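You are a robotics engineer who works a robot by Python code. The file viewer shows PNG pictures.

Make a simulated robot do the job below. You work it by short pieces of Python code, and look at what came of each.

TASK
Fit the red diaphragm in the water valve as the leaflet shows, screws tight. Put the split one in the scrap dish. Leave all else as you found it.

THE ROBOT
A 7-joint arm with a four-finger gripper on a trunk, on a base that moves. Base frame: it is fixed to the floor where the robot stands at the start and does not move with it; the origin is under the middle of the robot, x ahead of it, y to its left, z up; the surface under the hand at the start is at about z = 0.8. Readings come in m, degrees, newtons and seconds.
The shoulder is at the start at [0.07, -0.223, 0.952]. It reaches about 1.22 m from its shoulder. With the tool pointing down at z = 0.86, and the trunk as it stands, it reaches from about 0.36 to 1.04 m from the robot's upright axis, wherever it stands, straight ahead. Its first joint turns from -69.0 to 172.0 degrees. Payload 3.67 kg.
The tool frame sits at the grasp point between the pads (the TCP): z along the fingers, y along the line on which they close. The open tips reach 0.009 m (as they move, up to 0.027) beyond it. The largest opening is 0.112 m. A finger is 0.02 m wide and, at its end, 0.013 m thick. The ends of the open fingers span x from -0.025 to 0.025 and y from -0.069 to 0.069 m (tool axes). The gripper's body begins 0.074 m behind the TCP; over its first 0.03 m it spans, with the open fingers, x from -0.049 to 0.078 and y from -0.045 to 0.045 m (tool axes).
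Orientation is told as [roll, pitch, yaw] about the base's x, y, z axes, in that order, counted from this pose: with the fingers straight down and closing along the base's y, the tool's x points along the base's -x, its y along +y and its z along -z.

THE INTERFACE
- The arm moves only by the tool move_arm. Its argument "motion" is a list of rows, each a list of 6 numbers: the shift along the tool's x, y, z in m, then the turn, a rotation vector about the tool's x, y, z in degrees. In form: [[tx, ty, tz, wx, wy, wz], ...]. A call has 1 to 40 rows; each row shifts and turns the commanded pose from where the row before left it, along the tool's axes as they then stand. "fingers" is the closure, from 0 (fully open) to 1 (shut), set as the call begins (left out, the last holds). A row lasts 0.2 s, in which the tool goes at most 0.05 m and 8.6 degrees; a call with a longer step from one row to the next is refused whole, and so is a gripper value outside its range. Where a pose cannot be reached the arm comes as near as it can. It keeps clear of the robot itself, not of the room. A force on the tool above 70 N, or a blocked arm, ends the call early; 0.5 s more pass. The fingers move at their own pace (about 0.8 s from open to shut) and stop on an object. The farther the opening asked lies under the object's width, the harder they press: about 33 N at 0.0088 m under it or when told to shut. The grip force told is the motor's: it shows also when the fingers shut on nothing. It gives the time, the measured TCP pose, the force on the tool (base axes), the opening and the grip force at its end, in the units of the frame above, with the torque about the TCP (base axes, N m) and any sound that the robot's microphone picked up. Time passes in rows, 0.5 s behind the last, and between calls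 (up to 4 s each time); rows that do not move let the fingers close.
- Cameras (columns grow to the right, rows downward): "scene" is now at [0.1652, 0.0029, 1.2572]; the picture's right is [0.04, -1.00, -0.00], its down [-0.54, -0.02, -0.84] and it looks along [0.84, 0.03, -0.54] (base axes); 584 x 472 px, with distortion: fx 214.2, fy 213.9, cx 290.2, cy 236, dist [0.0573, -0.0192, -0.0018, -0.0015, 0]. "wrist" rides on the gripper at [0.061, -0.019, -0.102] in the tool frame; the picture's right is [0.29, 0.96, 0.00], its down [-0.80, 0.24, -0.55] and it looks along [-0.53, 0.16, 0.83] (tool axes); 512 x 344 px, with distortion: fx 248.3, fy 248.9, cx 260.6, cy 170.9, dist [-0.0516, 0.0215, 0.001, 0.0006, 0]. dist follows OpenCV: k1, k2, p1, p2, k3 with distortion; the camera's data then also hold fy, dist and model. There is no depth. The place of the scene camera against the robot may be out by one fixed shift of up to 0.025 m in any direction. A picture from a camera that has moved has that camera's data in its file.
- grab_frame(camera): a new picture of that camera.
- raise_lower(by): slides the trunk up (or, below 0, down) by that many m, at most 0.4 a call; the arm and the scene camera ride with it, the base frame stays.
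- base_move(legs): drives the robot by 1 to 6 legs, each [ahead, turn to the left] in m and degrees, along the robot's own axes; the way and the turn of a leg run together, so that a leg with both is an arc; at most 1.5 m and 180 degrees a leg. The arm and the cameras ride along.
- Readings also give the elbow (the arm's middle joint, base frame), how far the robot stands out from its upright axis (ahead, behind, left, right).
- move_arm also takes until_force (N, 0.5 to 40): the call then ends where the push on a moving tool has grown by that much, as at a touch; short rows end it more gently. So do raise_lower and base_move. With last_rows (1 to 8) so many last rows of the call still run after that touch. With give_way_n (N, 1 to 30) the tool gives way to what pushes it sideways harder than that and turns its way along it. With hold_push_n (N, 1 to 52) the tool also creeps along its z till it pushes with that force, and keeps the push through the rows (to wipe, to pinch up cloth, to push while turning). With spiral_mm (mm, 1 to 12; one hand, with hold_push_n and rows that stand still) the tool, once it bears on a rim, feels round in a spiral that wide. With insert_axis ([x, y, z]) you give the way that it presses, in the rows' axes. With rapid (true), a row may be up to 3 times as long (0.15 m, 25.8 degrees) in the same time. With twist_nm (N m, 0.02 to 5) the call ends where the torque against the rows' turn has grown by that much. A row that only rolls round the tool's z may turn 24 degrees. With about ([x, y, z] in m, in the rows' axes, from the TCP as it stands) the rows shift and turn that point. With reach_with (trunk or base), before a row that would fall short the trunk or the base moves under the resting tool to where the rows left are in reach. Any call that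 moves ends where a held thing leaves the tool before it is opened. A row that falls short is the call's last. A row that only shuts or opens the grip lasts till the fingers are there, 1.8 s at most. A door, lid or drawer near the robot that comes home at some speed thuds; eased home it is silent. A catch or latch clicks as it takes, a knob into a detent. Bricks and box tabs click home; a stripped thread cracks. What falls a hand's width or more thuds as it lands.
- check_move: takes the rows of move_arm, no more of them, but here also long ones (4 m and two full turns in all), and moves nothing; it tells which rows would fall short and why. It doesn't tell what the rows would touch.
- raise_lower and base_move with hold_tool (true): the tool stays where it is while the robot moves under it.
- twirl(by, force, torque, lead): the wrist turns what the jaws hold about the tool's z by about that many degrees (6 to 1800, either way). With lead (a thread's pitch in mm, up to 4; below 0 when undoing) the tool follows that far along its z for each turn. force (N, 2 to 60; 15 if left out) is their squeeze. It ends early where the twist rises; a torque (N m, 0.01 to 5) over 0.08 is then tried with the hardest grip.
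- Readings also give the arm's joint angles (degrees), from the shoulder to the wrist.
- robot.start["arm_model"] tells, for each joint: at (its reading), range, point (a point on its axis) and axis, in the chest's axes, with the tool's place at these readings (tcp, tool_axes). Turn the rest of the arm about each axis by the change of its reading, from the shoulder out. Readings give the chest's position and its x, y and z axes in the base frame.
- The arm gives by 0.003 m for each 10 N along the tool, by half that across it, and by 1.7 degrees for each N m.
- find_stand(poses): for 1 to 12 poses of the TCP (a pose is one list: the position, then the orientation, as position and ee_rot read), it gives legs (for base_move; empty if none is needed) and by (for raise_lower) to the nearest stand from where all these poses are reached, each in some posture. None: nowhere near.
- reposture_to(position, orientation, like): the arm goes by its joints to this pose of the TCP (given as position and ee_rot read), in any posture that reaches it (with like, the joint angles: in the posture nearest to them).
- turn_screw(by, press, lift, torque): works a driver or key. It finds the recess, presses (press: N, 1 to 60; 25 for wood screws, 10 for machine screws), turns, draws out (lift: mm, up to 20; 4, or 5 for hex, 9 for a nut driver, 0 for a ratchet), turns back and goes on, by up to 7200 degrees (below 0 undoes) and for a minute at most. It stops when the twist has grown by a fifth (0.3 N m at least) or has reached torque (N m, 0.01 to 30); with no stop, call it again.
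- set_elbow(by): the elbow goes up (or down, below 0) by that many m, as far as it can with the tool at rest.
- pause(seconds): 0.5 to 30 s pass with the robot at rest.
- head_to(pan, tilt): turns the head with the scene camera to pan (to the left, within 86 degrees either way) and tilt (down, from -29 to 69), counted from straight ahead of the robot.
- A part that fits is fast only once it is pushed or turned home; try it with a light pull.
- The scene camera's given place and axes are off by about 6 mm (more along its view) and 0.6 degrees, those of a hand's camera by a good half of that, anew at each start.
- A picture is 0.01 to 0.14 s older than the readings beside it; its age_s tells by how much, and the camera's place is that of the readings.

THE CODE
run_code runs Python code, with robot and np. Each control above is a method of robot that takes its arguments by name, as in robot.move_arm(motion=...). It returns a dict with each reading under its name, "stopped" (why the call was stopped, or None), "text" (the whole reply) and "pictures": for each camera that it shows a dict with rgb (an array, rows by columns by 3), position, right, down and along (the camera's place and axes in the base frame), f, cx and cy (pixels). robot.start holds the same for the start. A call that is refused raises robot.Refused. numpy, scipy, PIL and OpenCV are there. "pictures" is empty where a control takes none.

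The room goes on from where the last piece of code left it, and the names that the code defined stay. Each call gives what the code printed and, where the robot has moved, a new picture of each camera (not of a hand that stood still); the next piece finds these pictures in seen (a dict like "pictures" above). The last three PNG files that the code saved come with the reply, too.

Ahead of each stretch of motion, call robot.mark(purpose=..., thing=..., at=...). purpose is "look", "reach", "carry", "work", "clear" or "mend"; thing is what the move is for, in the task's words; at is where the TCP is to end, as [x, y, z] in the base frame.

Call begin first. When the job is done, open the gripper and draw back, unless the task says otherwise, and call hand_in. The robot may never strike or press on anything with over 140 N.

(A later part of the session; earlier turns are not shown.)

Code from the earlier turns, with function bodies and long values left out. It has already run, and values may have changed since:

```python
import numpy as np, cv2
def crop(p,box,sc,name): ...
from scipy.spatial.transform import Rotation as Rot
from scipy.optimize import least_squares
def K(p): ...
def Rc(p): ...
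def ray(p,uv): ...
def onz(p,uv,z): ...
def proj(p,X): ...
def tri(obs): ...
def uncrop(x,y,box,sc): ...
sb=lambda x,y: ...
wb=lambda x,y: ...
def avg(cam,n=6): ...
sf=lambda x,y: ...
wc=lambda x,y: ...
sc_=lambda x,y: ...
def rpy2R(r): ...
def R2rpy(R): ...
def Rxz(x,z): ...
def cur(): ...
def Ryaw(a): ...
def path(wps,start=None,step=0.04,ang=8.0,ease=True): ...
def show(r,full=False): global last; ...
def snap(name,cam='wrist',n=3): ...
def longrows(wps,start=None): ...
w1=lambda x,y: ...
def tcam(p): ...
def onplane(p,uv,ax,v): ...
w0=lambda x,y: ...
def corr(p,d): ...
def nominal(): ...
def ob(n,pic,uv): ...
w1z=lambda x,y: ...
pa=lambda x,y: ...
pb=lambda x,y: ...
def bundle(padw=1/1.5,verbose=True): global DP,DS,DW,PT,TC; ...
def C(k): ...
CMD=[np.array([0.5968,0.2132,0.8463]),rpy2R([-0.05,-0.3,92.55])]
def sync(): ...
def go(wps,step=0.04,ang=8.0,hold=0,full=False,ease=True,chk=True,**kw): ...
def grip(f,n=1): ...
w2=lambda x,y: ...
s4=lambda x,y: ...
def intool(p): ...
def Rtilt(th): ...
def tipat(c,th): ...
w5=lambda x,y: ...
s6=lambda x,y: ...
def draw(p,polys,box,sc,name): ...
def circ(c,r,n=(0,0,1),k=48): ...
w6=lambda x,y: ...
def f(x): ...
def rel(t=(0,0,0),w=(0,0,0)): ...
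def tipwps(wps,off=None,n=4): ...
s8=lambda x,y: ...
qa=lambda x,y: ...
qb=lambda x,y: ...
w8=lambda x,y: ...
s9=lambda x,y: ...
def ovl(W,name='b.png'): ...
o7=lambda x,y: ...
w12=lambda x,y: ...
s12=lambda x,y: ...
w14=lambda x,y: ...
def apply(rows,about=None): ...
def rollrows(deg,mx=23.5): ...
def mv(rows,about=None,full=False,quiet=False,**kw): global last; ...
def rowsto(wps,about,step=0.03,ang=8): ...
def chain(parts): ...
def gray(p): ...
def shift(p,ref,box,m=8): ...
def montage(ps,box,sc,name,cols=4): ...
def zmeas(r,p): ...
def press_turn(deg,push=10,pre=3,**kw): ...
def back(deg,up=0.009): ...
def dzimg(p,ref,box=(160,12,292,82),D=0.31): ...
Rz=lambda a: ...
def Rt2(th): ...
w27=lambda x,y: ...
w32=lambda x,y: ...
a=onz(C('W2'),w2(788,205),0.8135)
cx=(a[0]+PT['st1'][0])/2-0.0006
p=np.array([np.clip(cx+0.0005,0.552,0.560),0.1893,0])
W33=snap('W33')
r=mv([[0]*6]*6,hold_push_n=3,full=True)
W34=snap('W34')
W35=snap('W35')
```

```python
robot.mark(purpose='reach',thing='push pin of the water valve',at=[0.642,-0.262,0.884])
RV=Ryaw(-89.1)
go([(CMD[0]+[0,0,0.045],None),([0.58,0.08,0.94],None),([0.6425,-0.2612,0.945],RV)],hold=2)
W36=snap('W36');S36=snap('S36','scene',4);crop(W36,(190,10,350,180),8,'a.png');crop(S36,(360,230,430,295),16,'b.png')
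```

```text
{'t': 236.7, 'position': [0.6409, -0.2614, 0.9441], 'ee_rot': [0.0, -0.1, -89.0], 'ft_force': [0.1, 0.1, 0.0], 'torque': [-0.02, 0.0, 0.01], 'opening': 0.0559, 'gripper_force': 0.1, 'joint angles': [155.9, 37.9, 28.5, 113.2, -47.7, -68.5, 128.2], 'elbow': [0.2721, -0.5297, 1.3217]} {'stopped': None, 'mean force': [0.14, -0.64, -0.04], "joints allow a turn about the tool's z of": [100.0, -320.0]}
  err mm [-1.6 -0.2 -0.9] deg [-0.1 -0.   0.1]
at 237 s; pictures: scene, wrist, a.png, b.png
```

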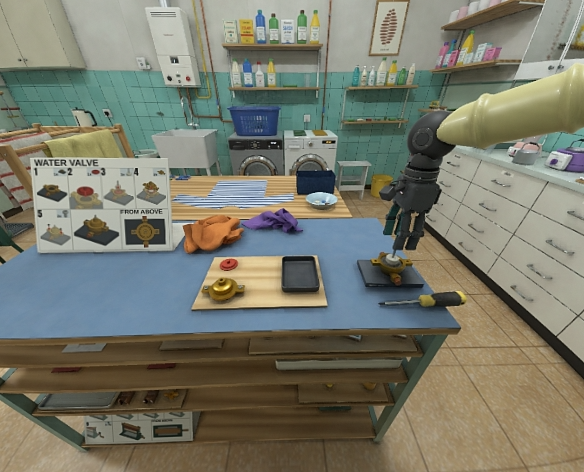

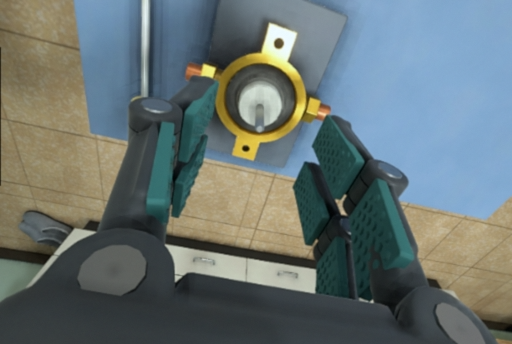

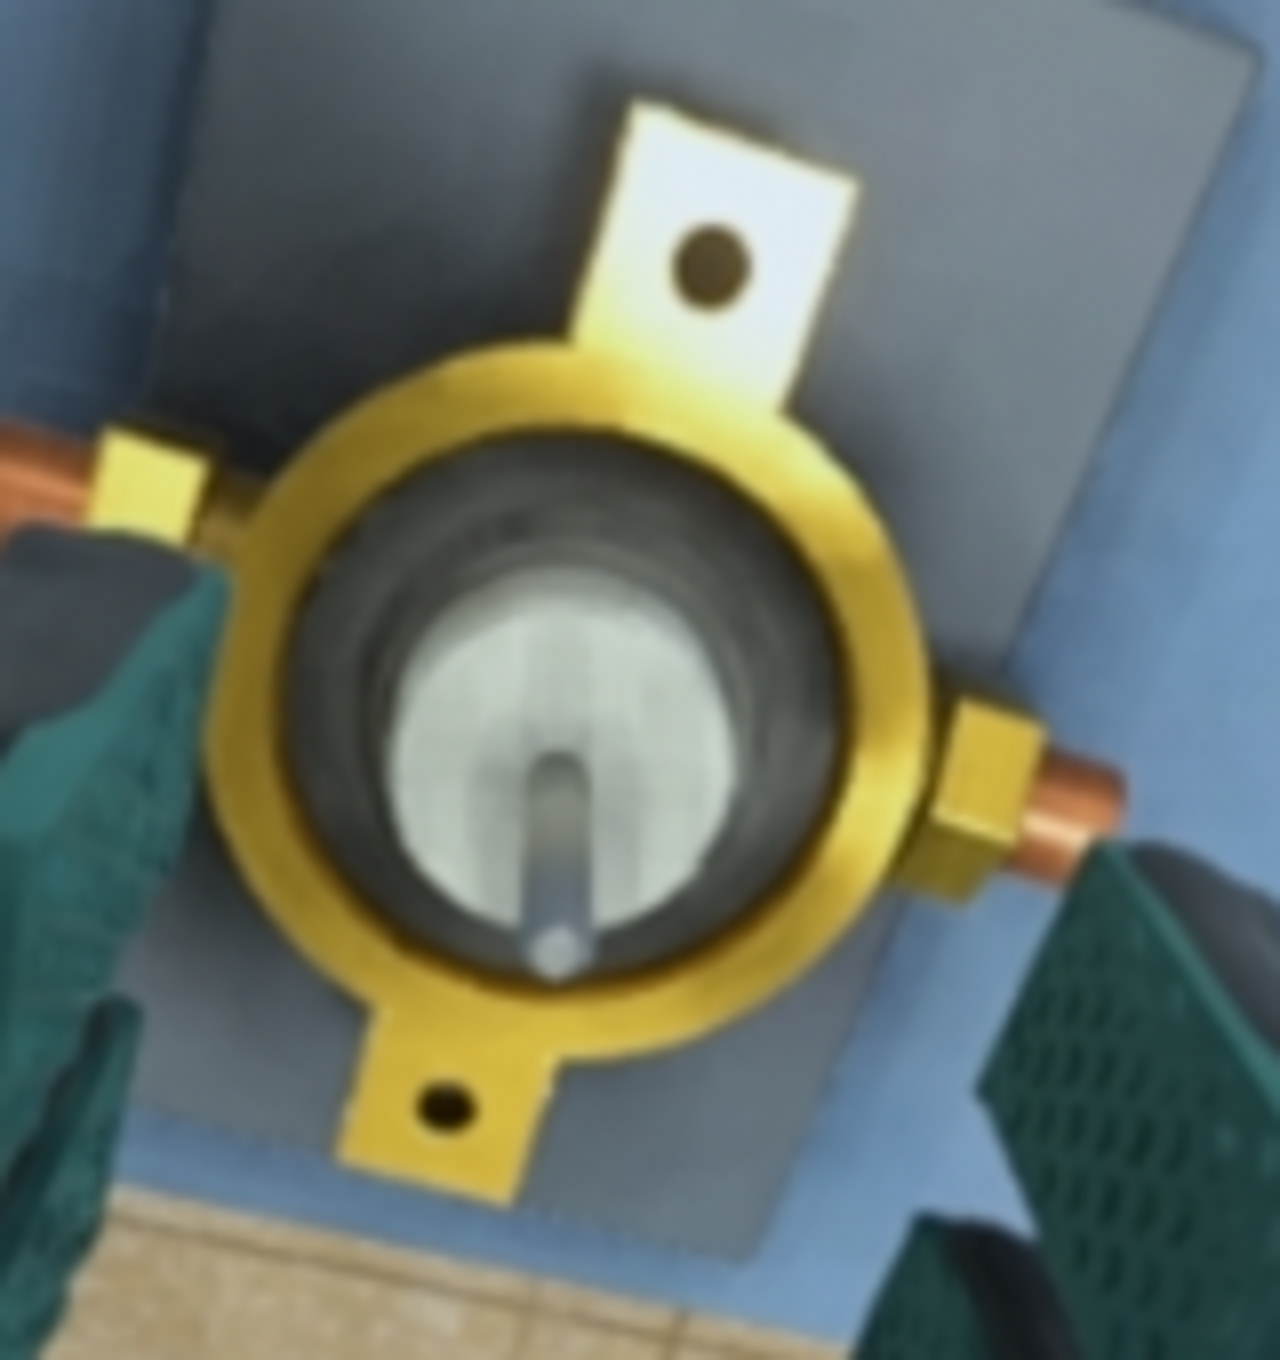

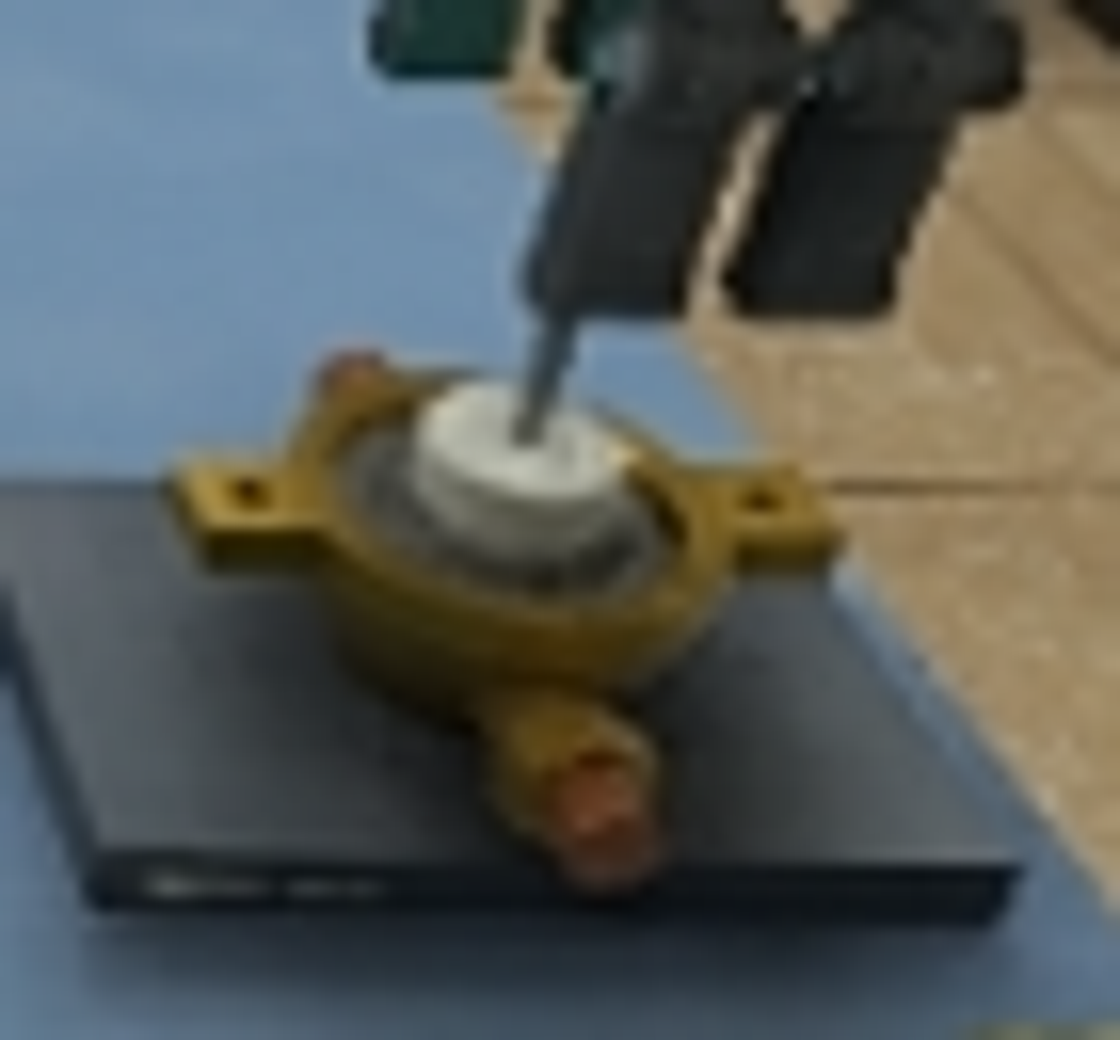

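```python
w36=lambda x,y:uncrop(x,y,(190,10),8);s36=lambda x,y:uncrop(x,y,(360,230),16)
for n,a in [('bLN',(633,97)),('bLF',(862,180)),('bRN',(334,1160)),('bRF',(514,1209)),('hL',(711,267)),('hR',(446,1107)),('pFL',(1264,52)),('pFR',(753,1268)),('pin',(556,953))]: ob(n,'W36',w36(*a))
for n,a in [('hL',(250,491)),('hR',(760,499)),('pNR',(1025,866))]: ob(n,'S36',s36(*a))
w31=lambda x,y:uncrop(x,y,(150,0),4)
ob('bLN','W31',w31(472,93));ob('bLF','W31',w31(580,129));ob('pFL','W31',w31(769,66))
w30=lambda x,y:uncrop(x,y,(150,20),4)
ob('bLN','W30',w30(495,37));ob('bLF','W30',w30(635,88))
bundle(verbose=False)
for n in('hL','hR','bLN','bLF','pin'):print(n,PT[n].round(4))
c=C('W36');tz=c['position']-W36['Rt']@TC['position'];print('tcp',tz.round(4))
Z=tz[2]-0.854
Q=np.array([onplane(TC,w36(*a),2,Z) for a in [(633,97),(862,180),(334,1160),(514,1209),(711,267),(446,1107)]]);print(Q.round(4),Q[:4].mean(0).round(4),Q[4:].mean(0).round(4),np.degrees(np.arctan2((Q[4]-Q[5])[1],(Q[4]-Q[5])[0])))
m=Q.mean(0);T=dict(TC);T['rgb']=W36['rgb']
draw(T,[(circ(m+[0,0,-dz],r),col) for dz,r,col in[(0,0.035,(255,0,0)),(0,0.028,(255,0,0)),(0.013,0.016,(0,255,0)),(0.003,0.016,(0,255,255)),(0.013,0.0027,(0,255,0)),(0.051,0.002,(255,0,0))]],(190,10,350,180),8,'a.png')
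cs=C('S36');VC=(PT['hL'][:2]+PT['hR'][:2])/2
draw(cs,[(circ([*VC,0.854+dz],r),col) for dz,r,col in[(0,0.035,(255,0,0)),(0,0.028,(255,0,0)),(0.013,0.016,(0,255,0)),(0.003,0.016,(0,255,255))]],(360,230,430,295),16,'b.png')
```

```text
hL [ 0.6411 -0.2191  0.8539]
hR [ 0.6421 -0.3045  0.8538]
bLN [ 0.6308 -0.2091  0.8548]
bLF [ 0.6524 -0.2094  0.8434]
pin [ 0.6413 -0.2617  0.9047]
tcp [ 0.6418 -0.2622  0.9439]
[[ 0.0536 -0.0105  0.0899]
 [ 0.0534  0.0097  0.0899]
 [-0.0517 -0.0108  0.0899]
 [-0.0521  0.0097  0.0899]
 [ 0.0434 -0.0002  0.0899]
 [-0.0419 -0.0008  0.0899]] [ 0.0008 -0.0005  0.0899] [ 0.0007 -0.0005  0.0899] 0.39511099878961714
at 237 s; pictures: a.png, b.png
```

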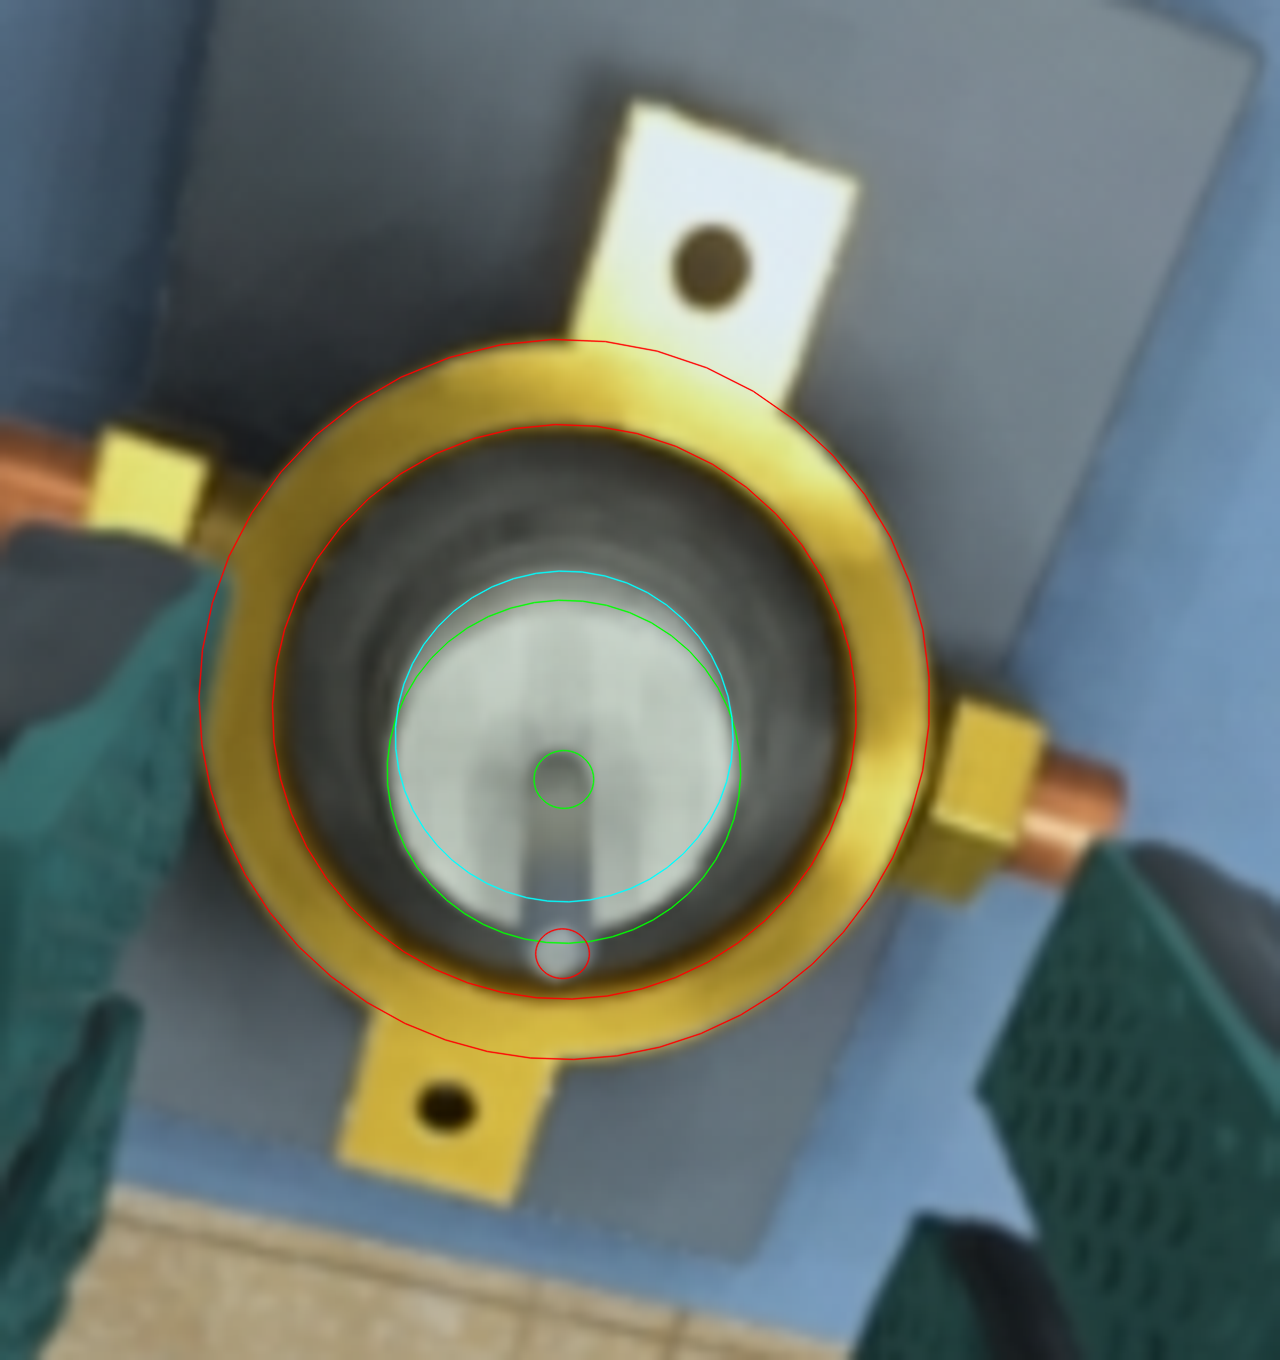

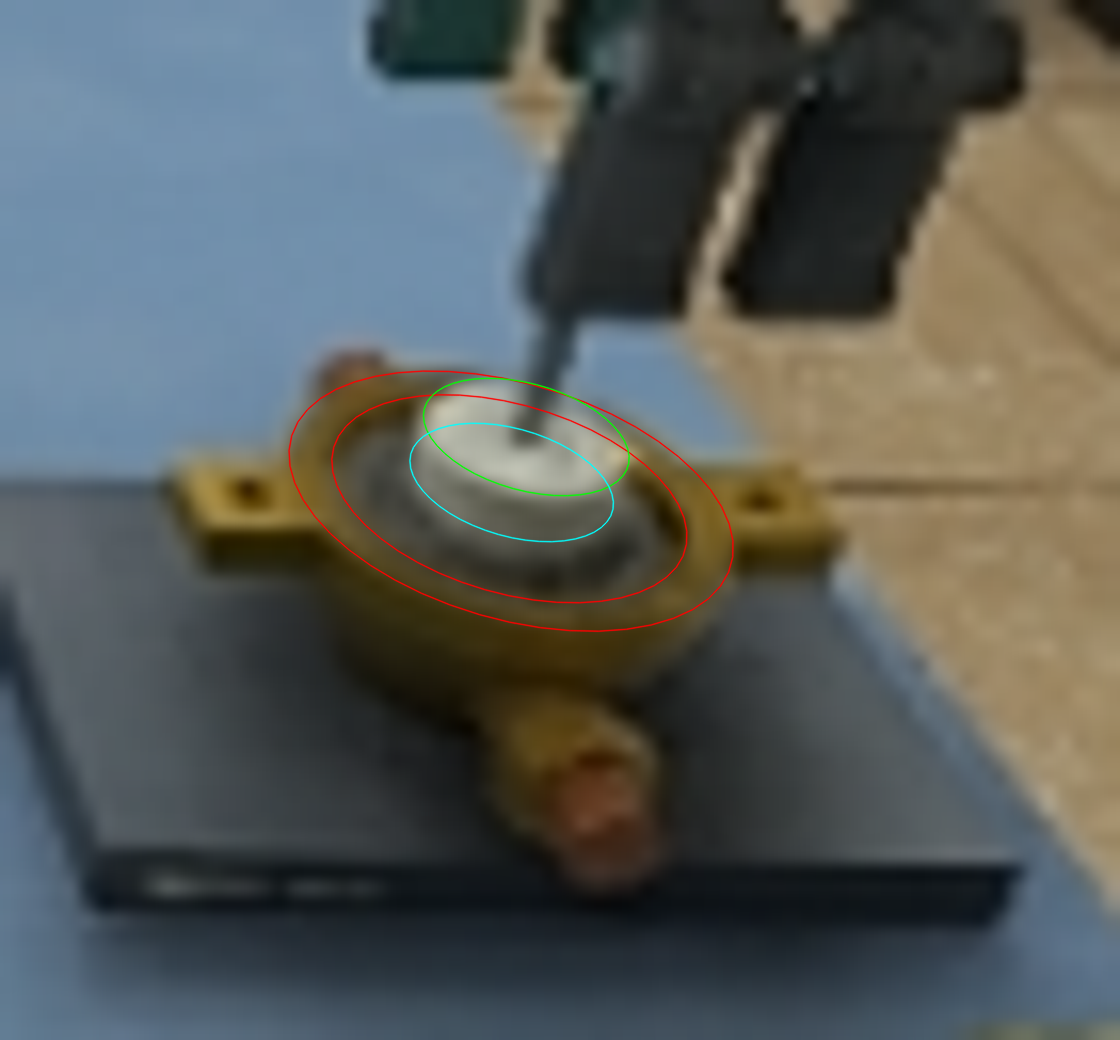

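```python
go([rel((0.0008,-0.0008,0.03)),rel((0.0008,-0.0008,0.0607))],step=0.02,hold=2,fingers=0.62)
W37=snap('W37');montage([W37],(170,20,370,240),5,'a.png',1)
T=dict(TC);T['rgb']=W37['rgb'];m=np.array([0,0,0.0292])
draw(T,[(circ(m+[0,0,-dz],r),col) for dz,r,col in[(0,0.035,(255,0,0)),(0,0.028,(255,0,0)),(0.012,0.0157,(0,255,0)),(0.001,0.0157,(0,255,255)),(0.012,0.0027,(0,255,0)),(0.051,0.002,(255,0,0))]],(170,20,370,240),5,'a.png')
```

```text
{'t': 238.1, 'position': [0.6397, -0.2591, 0.8859], 'ee_rot': [0.0, 0.0, -88.9], 'ft_force': [1.0, -0.1, -0.5], 'torque': [0.0, -0.02, -0.04], 'opening': 0.0428, 'gripper_force': 0.1, 'joint angles': [152.2, 37.9, 27.1, 115.9, -51.6, -62.9, 130.6], 'elbow': [0.2956, -0.527, 1.3065]} {'stopped': None, 'mean force': [-0.13, 0.41, -0.09], "joints allow a turn about the tool's z of": [110.0, -320.0]}
  err mm [-2.   1.3  1.6] deg [0.  0.  0.2]
at 238 s; pictures: scene, wrist, a.png
```

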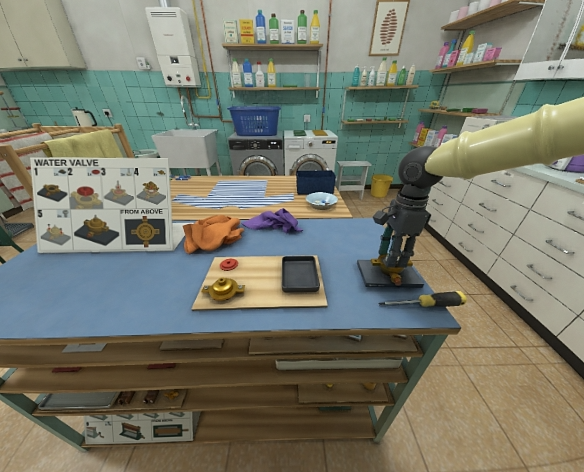

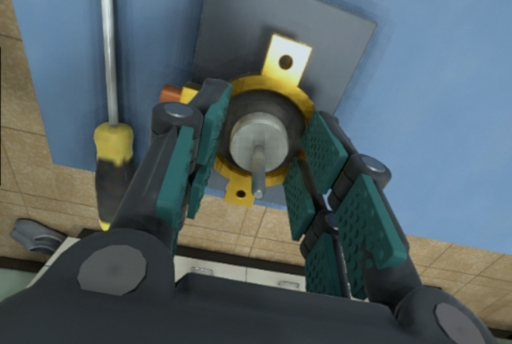

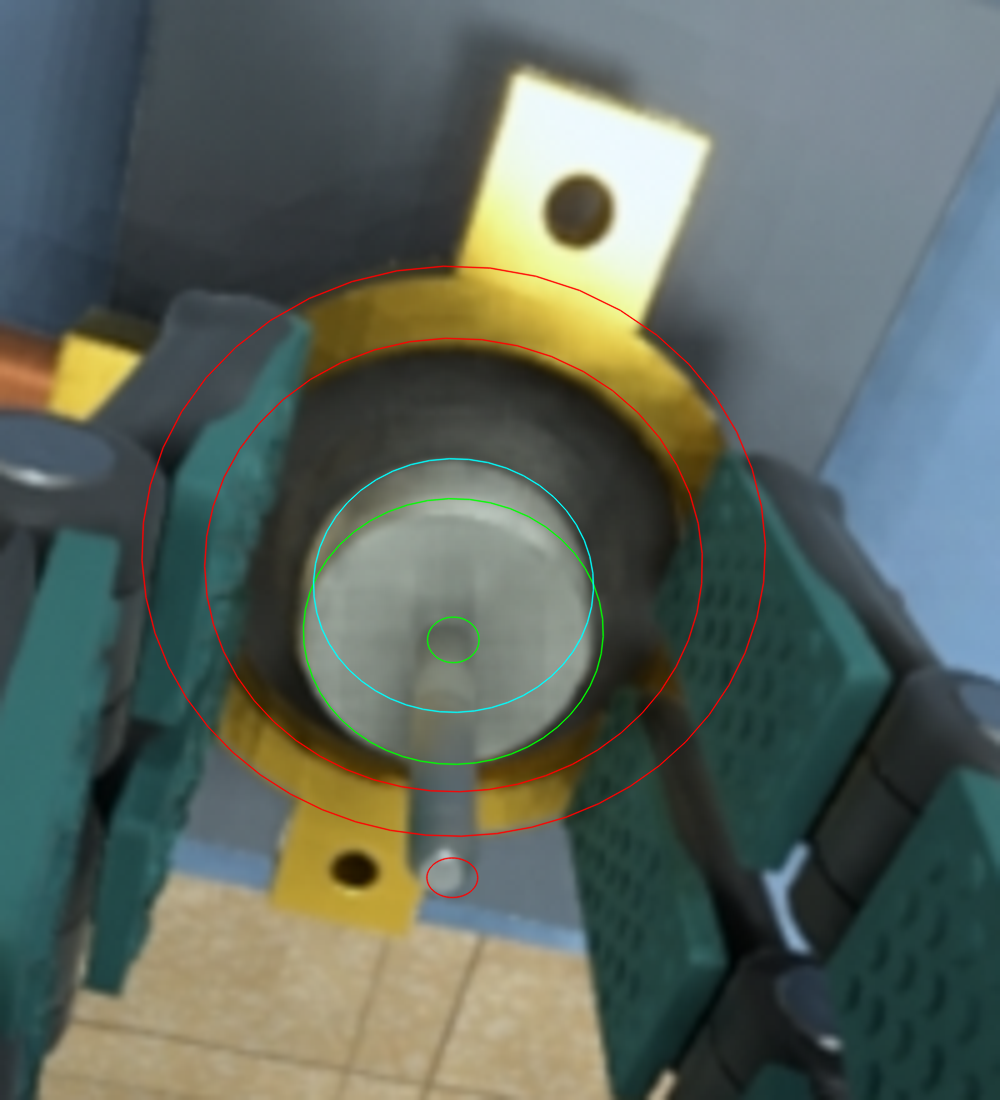

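```python
BODY=np.array([[0.0527,-0.0102,0],[0.0527,0.0102,0],[-0.0527,-0.0102,0],[-0.0527,0.0102,0],[0.04265,0,0],[-0.04265,0,0]])
def pnp(uvs,model=BODY,Rt=None,z0=0.03):
    """pose of a level part in the tool frame; uvs aligned with the model, None where unseen"""
    Rt=cur()[1] if Rt is None else Rt
    n=Rt.T@np.array([0,0,-1.]);Rl=Rot.align_vectors([n],[[0,0,1]])[0].as_matrix()
    idx=[i for i,u in enumerate(uvs) if u is not None];U=np.array([uvs[i] for i in idx])
    f=lambda x:(proj(TC,x[:3]+model[idx]@(Rl@Rz(x[3])).T)-U).ravel()
    so=least_squares(f,[0,0,z0,0],x_scale=[.001,.001,.001,1]);return so.x.round(4),round(float(np.abs(so.fun).max()),2)
w37=lambda x,y:uncrop(x,y,(170,20),5)
print('W36',pnp([w36(*a) for a in [(633,97),(862,180),(334,1160),(514,1209),(711,267),(446,1107)]],Rt=W36['Rt']))
print('W37',pnp([w37(*a) for a in [(515,66),(713,140),(271,903),(407,937),(579,211),(354,869)]]))
go([rel((-0.0002,-0.0005,0.0008))],fingers=0.77,hold=3)
PIN=(CMD[0].copy(),CMD[1].copy());W38=snap('W38')
robot.mark(purpose='carry',thing='push pin of the water valve',at=[0.645,-0.13,0.829])
r=go([(CMD[0]+[0,0,0.004],None),(CMD[0]+[0,0,0.03],None)],step=0.008,hold=1,until_force=8)
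W39=snap('W39');S39=snap('S39','scene',4);montage([W38,W39],(170,20,370,240),3,'a.png',2);crop(S39,(360,215,440,295),13,'b.png')
```

```text
W36 (array([ 0.0007, -0.0005,  0.0899,  0.1752]), 0.27)
W37 (array([-1.200e-03,  1.000e-04,  3.160e-02,  3.263e-01]), 1.05)
{'t': 239.8, 'position': [0.6404, -0.2615, 0.8836], 'ee_rot': [0.0, 0.0, -89.0], 'ft_force': [1.3, 1.4, 3.1], 'torque': [0.0, 0.0, -0.03], 'opening': 0.0309, 'gripper_force': 16.0, 'joint angles': [152.3, 38.1, 26.9, 116.0, -51.6, -62.8, 130.5], 'elbow': [0.2926, -0.5321, 1.3038]} {'stopped': None, 'mean force': [-0.11, 0.56, 0.83], "joints allow a turn about the tool's z of": [110.0, -310.0]}
  err mm [-0.8 -0.9  0.1] deg [0.  0.  0.1]
{'t': 241.5, 'position': [0.6397, -0.2623, 0.9123], 'ee_rot': [-0.1, 0.0, -89.0], 'ft_force': [-0.3, 0.4, 0.2], 'torque': [-0.04, 0.02, -0.04], 'opening': 0.0309, 'gripper_force': 15.9, 'joint angles': [154.0, 38.2, 27.7, 114.9, -49.8, -65.5, 129.5], 'elbow': [0.2834, -0.529, 1.3125]} {'stopped': None, "joints allow a turn about the tool's z of": [110.0, -310.0]}
  err mm [-1.5 -1.7 -1.2] deg [-0.   0.1  0.1]
at 242 s; pictures: scene, wrist, a.png, b.png
```

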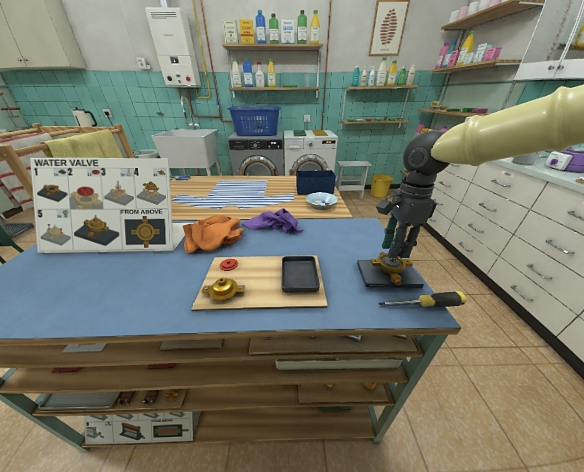

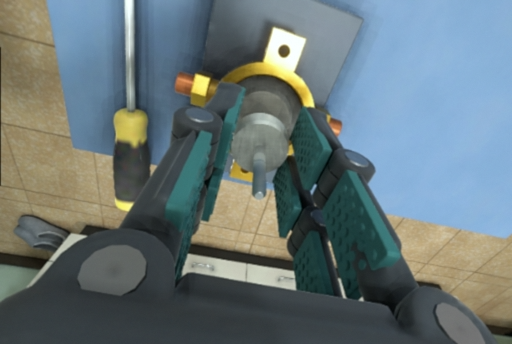

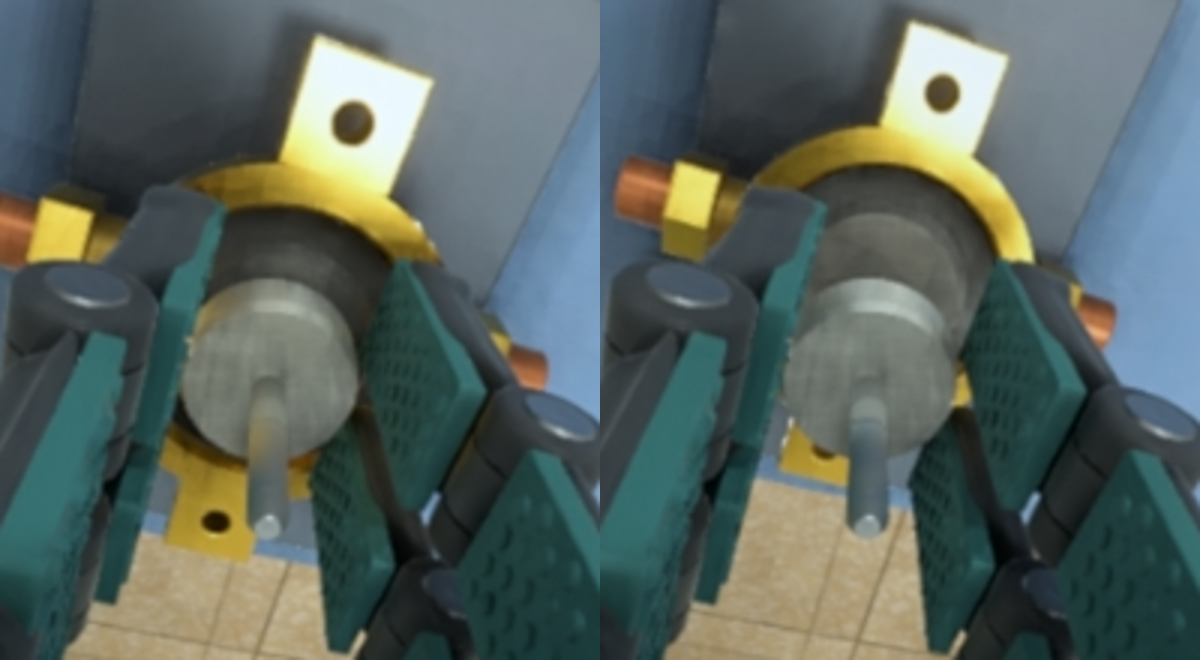

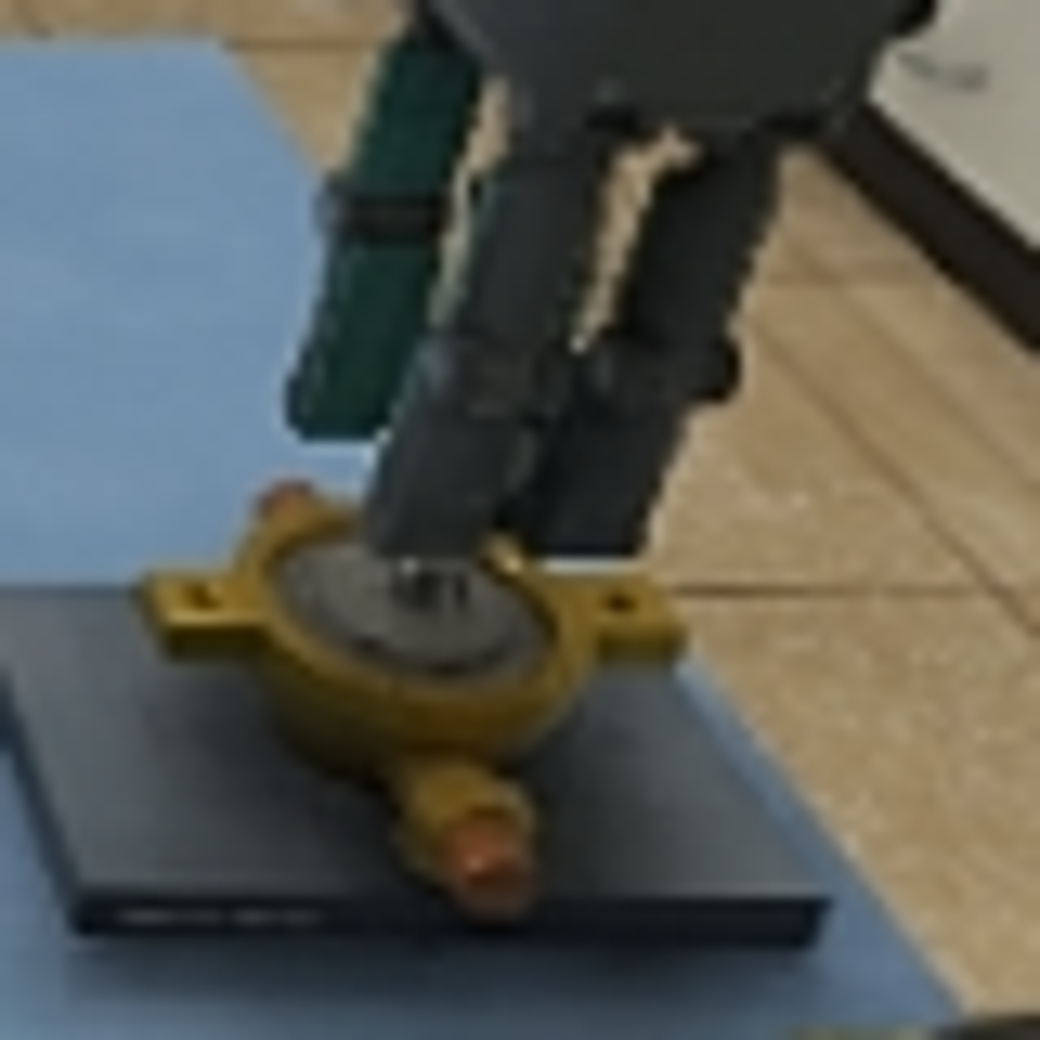

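```python
PP=np.array([0.68,-0.13])
robot.mark(purpose='carry',thing='push pin of the water valve',at=[0.68,-0.13,0.829])
go([([0.665,-0.19,0.915],None),([*PP,0.88],None),([*PP,0.834],None)],step=0.03,hold=1)
r=mv([[0]*6]*5,hold_push_n=2.5);CMD[0][2]=r['position'][2]
W40=snap('W40');crop(W40,(150,20,390,240),4,'a.png')
```

```text
{'t': 243.6, 'position': [0.6793, -0.1326, 0.8335], 'ee_rot': [-0.1, -0.1, -89.0], 'ft_force': [0.5, -0.2, -0.2], 'torque': [0.02, -0.01, 0.04], 'opening': 0.0309, 'gripper_force': 16.1, 'joint angles': [142.1, 24.5, 33.2, 111.4, -48.1, -55.0, 137.6], 'elbow': [0.392, -0.4214, 1.3077]} {'stopped': None, "joints allow a turn about the tool's z of": [90.0, -320.0]}
  err mm [-0.7 -2.6 -0.5] deg [-0.1  0.1  0.1]
{'t': 245.0, 'position': [0.6781, -0.1323, 0.8294], 'ee_rot': [0.0, -0.1, -89.0], 'ft_force': [-0.9, 1.2, 3.1], 'torque': [0.0, 0.0, 0.01], 'opening': 0.0309, 'gripper_force': 15.7, 'joint angles': [142.0, 24.3, 33.0, 111.5, -48.2, -54.5, 137.7], 'elbow': [0.3905, -0.4178, 1.3096]} {'stopped': None, 'mean force': [-0.18, -0.11, 0.84], "joints allow a turn about the tool's z of": [90.0, -320.0]}
  err mm [-1.9 -2.3 -4.6] deg [-0.1 -0.   0.1]
at 245 s; pictures: scene, wrist, a.png
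```

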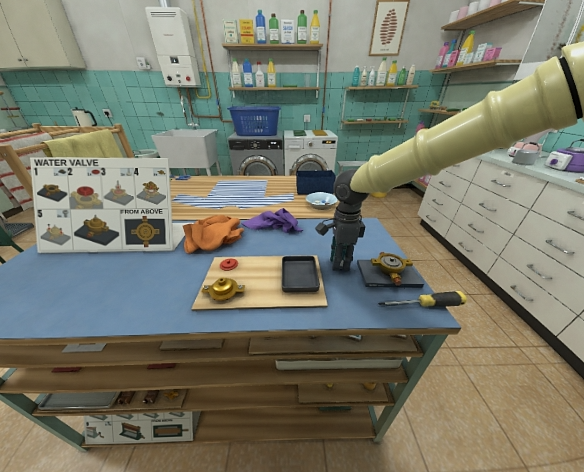

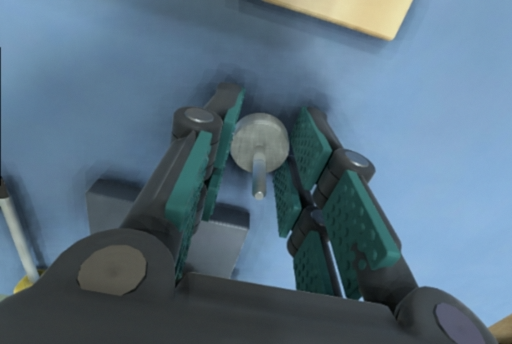

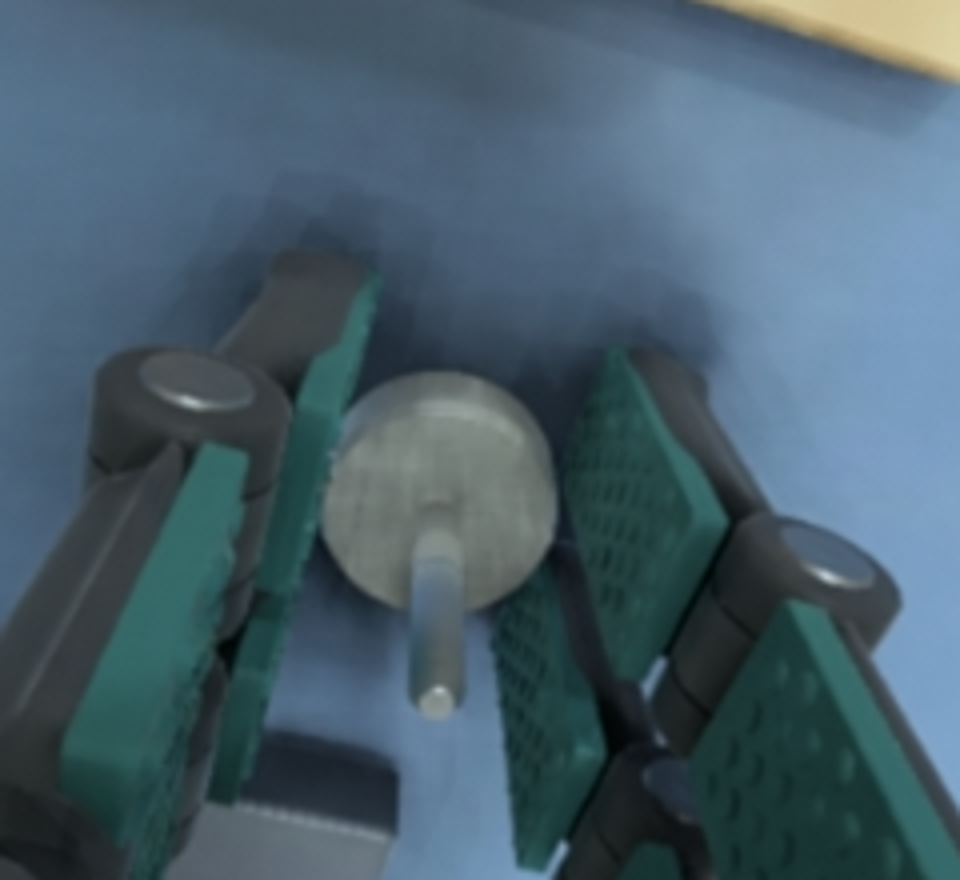

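```python
robot.mark(purpose='clear',thing='push pin of the water valve',at=[0.68,-0.13,0.895])
grip(0.62,1);PINREST=(CMD[0].copy(),CMD[1].copy());W41=snap('W41')
robot.mark(purpose='reach',thing='split diaphragm',at=[0.642,-0.277,0.882])
go([(CMD[0]+[0,0,0.065],None),([0.665,-0.19,0.925],None),([0.6428,-0.2755,0.925],RV)],hold=2)
W42=snap('W42');S42=snap('S42','scene',6);crop(W42,(190,0,360,160),8,'a.png');crop(S42,(360,230,430,295),16,'b.png');crop(W41,(150,20,390,240),3,'c.png')
```

```text
{'t': 245.6, 'position': [0.6789, -0.1328, 0.8265], 'ee_rot': [-0.1, -0.1, -89.0], 'ft_force': [0.4, -0.6, -0.4], 'torque': [0.04, 0.05, 0.01], 'opening': 0.0429, 'gripper_force': 0.1, 'joint angles': [141.9, 24.3, 32.9, 111.5, -48.3, -54.4, 137.7], 'elbow': [0.3904, -0.418, 1.3088]} {'stopped': None, 'mean force': [-0.31, 0.21, 1.16], "joints allow a turn about the tool's z of": [90.0, -320.0]}
{'t': 247.5, 'position': [0.6421, -0.2769, 0.9257], 'ee_rot': [0.0, 0.0, -89.0], 'ft_force': [-1.1, 0.0, -1.1], 'torque': [-0.01, 0.01, 0.01], 'opening': 0.0429, 'gripper_force': 0.2, 'joint angles': [155.5, 39.1, 26.8, 114.0, -49.3, -67.0, 127.6], 'elbow': [0.267, -0.5409, 1.3129]} {'stopped': None, 'mean force': [0.04, -0.41, -0.42], "joints allow a turn about the tool's z of": [110.0, -310.0]}
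  err mm [-0.7 -1.4  0.7] deg [0.  0.  0.1]
at 248 s; pictures: scene, wrist, a.png, b.png, c.png
```

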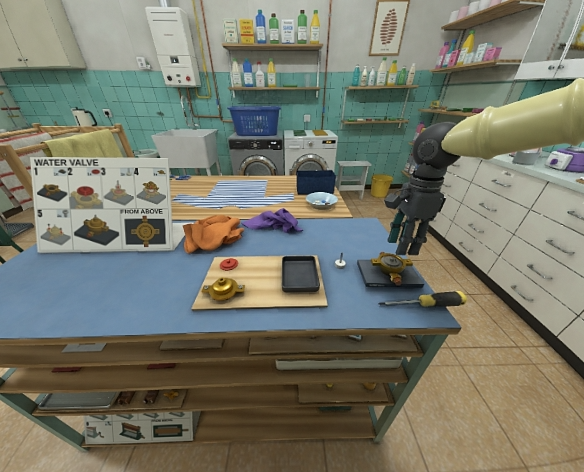

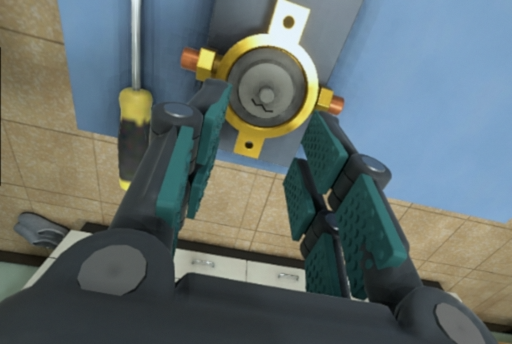

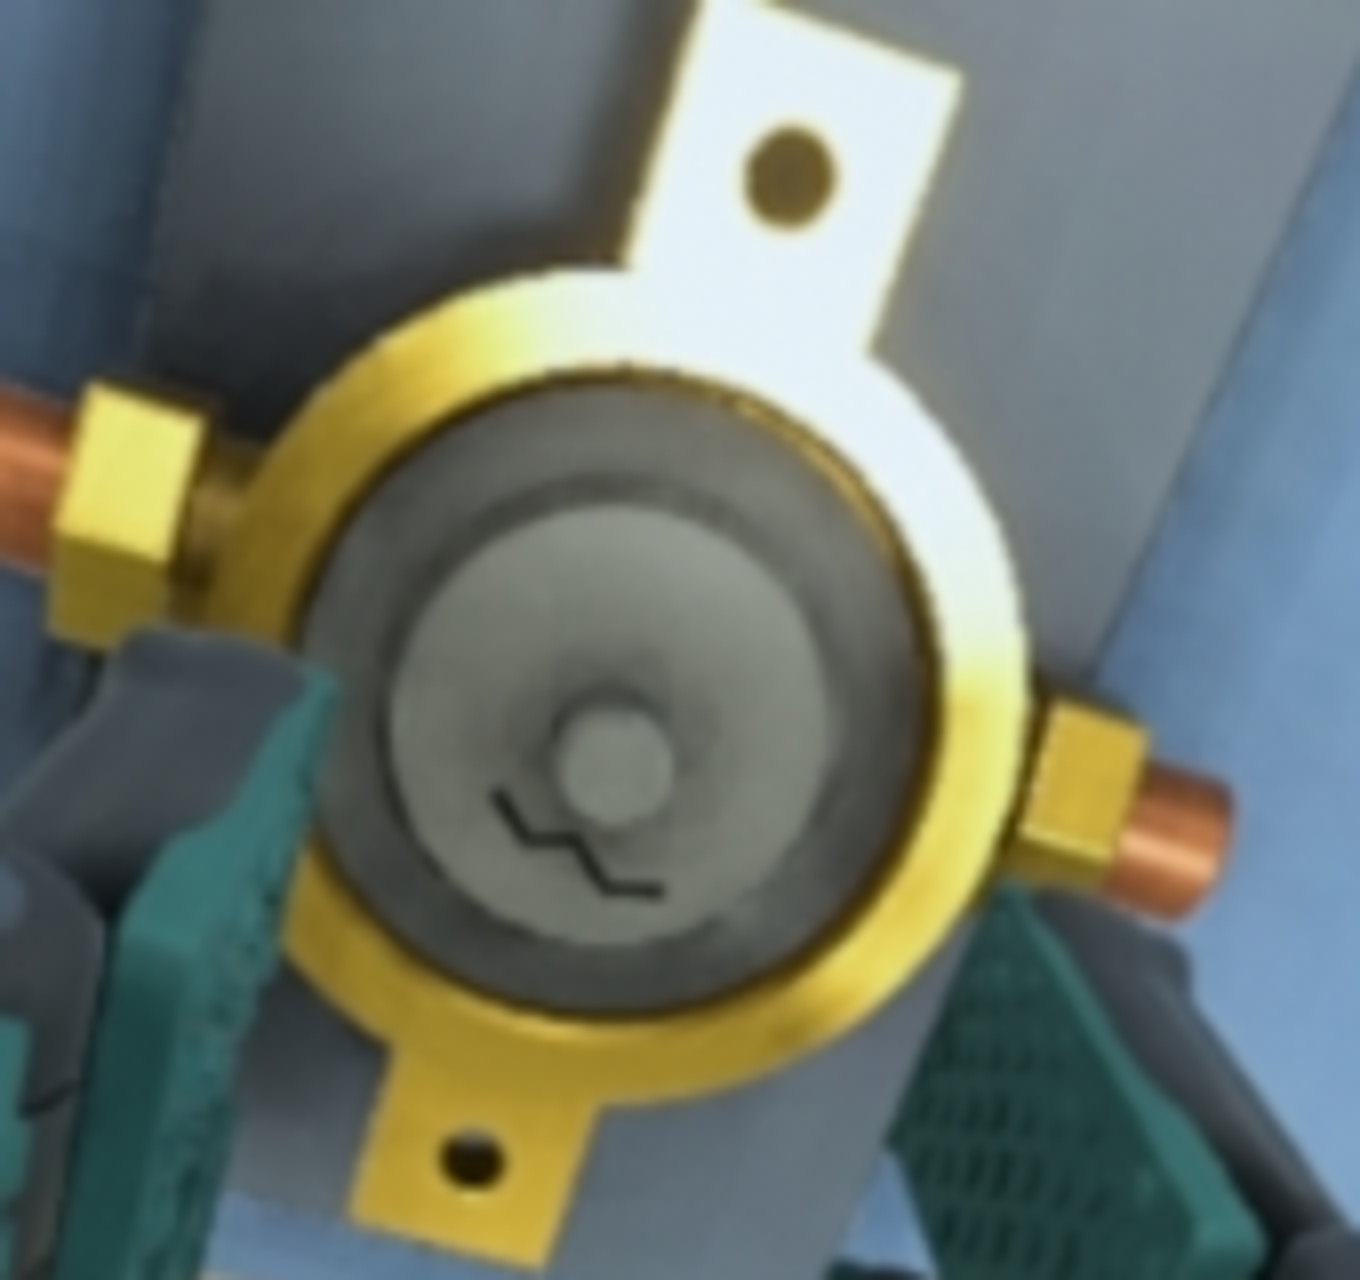

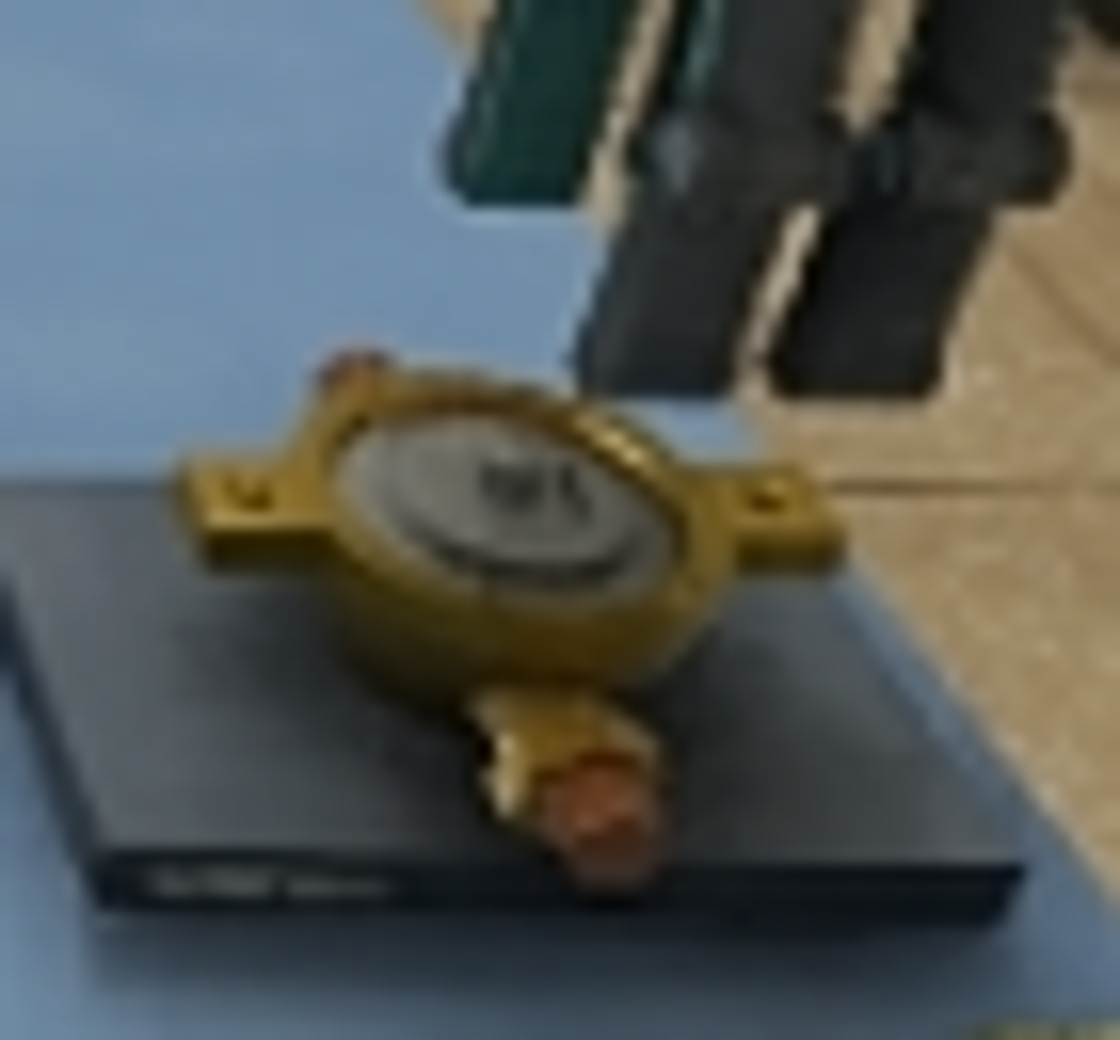

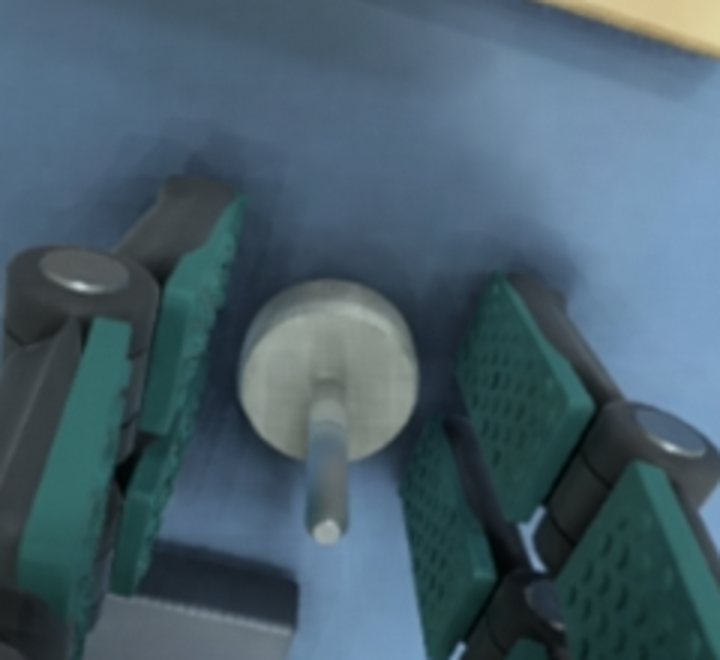

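```python
w42=lambda x,y:uncrop(x,y,(190,0),8)
b42,e_=pnp([None,w42(964,73),w42(346,1219),w42(543,1272),w42(790,177),w42(472,1160)],z0=0.07);print(b42,e_)
m=b42[:3];T=dict(TC);T['rgb']=W42['rgb']
k=onplane(TC,w42(616,765),2,m[2]-0.009);print('knob',k.round(4))
draw(T,[(circ(m+[0,0,-dz],r),col) for dz,r,col in[(0,0.035,(255,0,0)),(0,0.028,(255,0,0)),(0.0005,0.019,(0,255,0)),(-0.004,0.019,(0,255,255)),(0.009,0.0047,(0,255,0)),(0.0005,0.0047,(0,255,255))]],(190,0,360,160),8,'a.png')
kx=PT['knob'][:2]
for nm,key,box in[('b.png','W33',(375,105,480,200)),('c.png','W2',(85,15,210,140))]:
    draw(C(key),[(circ([*kx,z],r),col) for z,r,col in[(0.8075,0.027,(0,0,255)),(0.8100,0.027,(255,255,0)),(0.8100,0.019,(0,255,255)),(0.8145,0.019,(0,255,0)),(0.8145,0.0047,(0,255,255)),(0.8228,0.0047,(0,255,0))]],box,9,nm)
```

```text
[ 0.0148 -0.0007  0.0708  0.2903] 0.49
knob [ 0.0146 -0.0002  0.0618]
at 248 s; pictures: a.png, b.png, c.png
```

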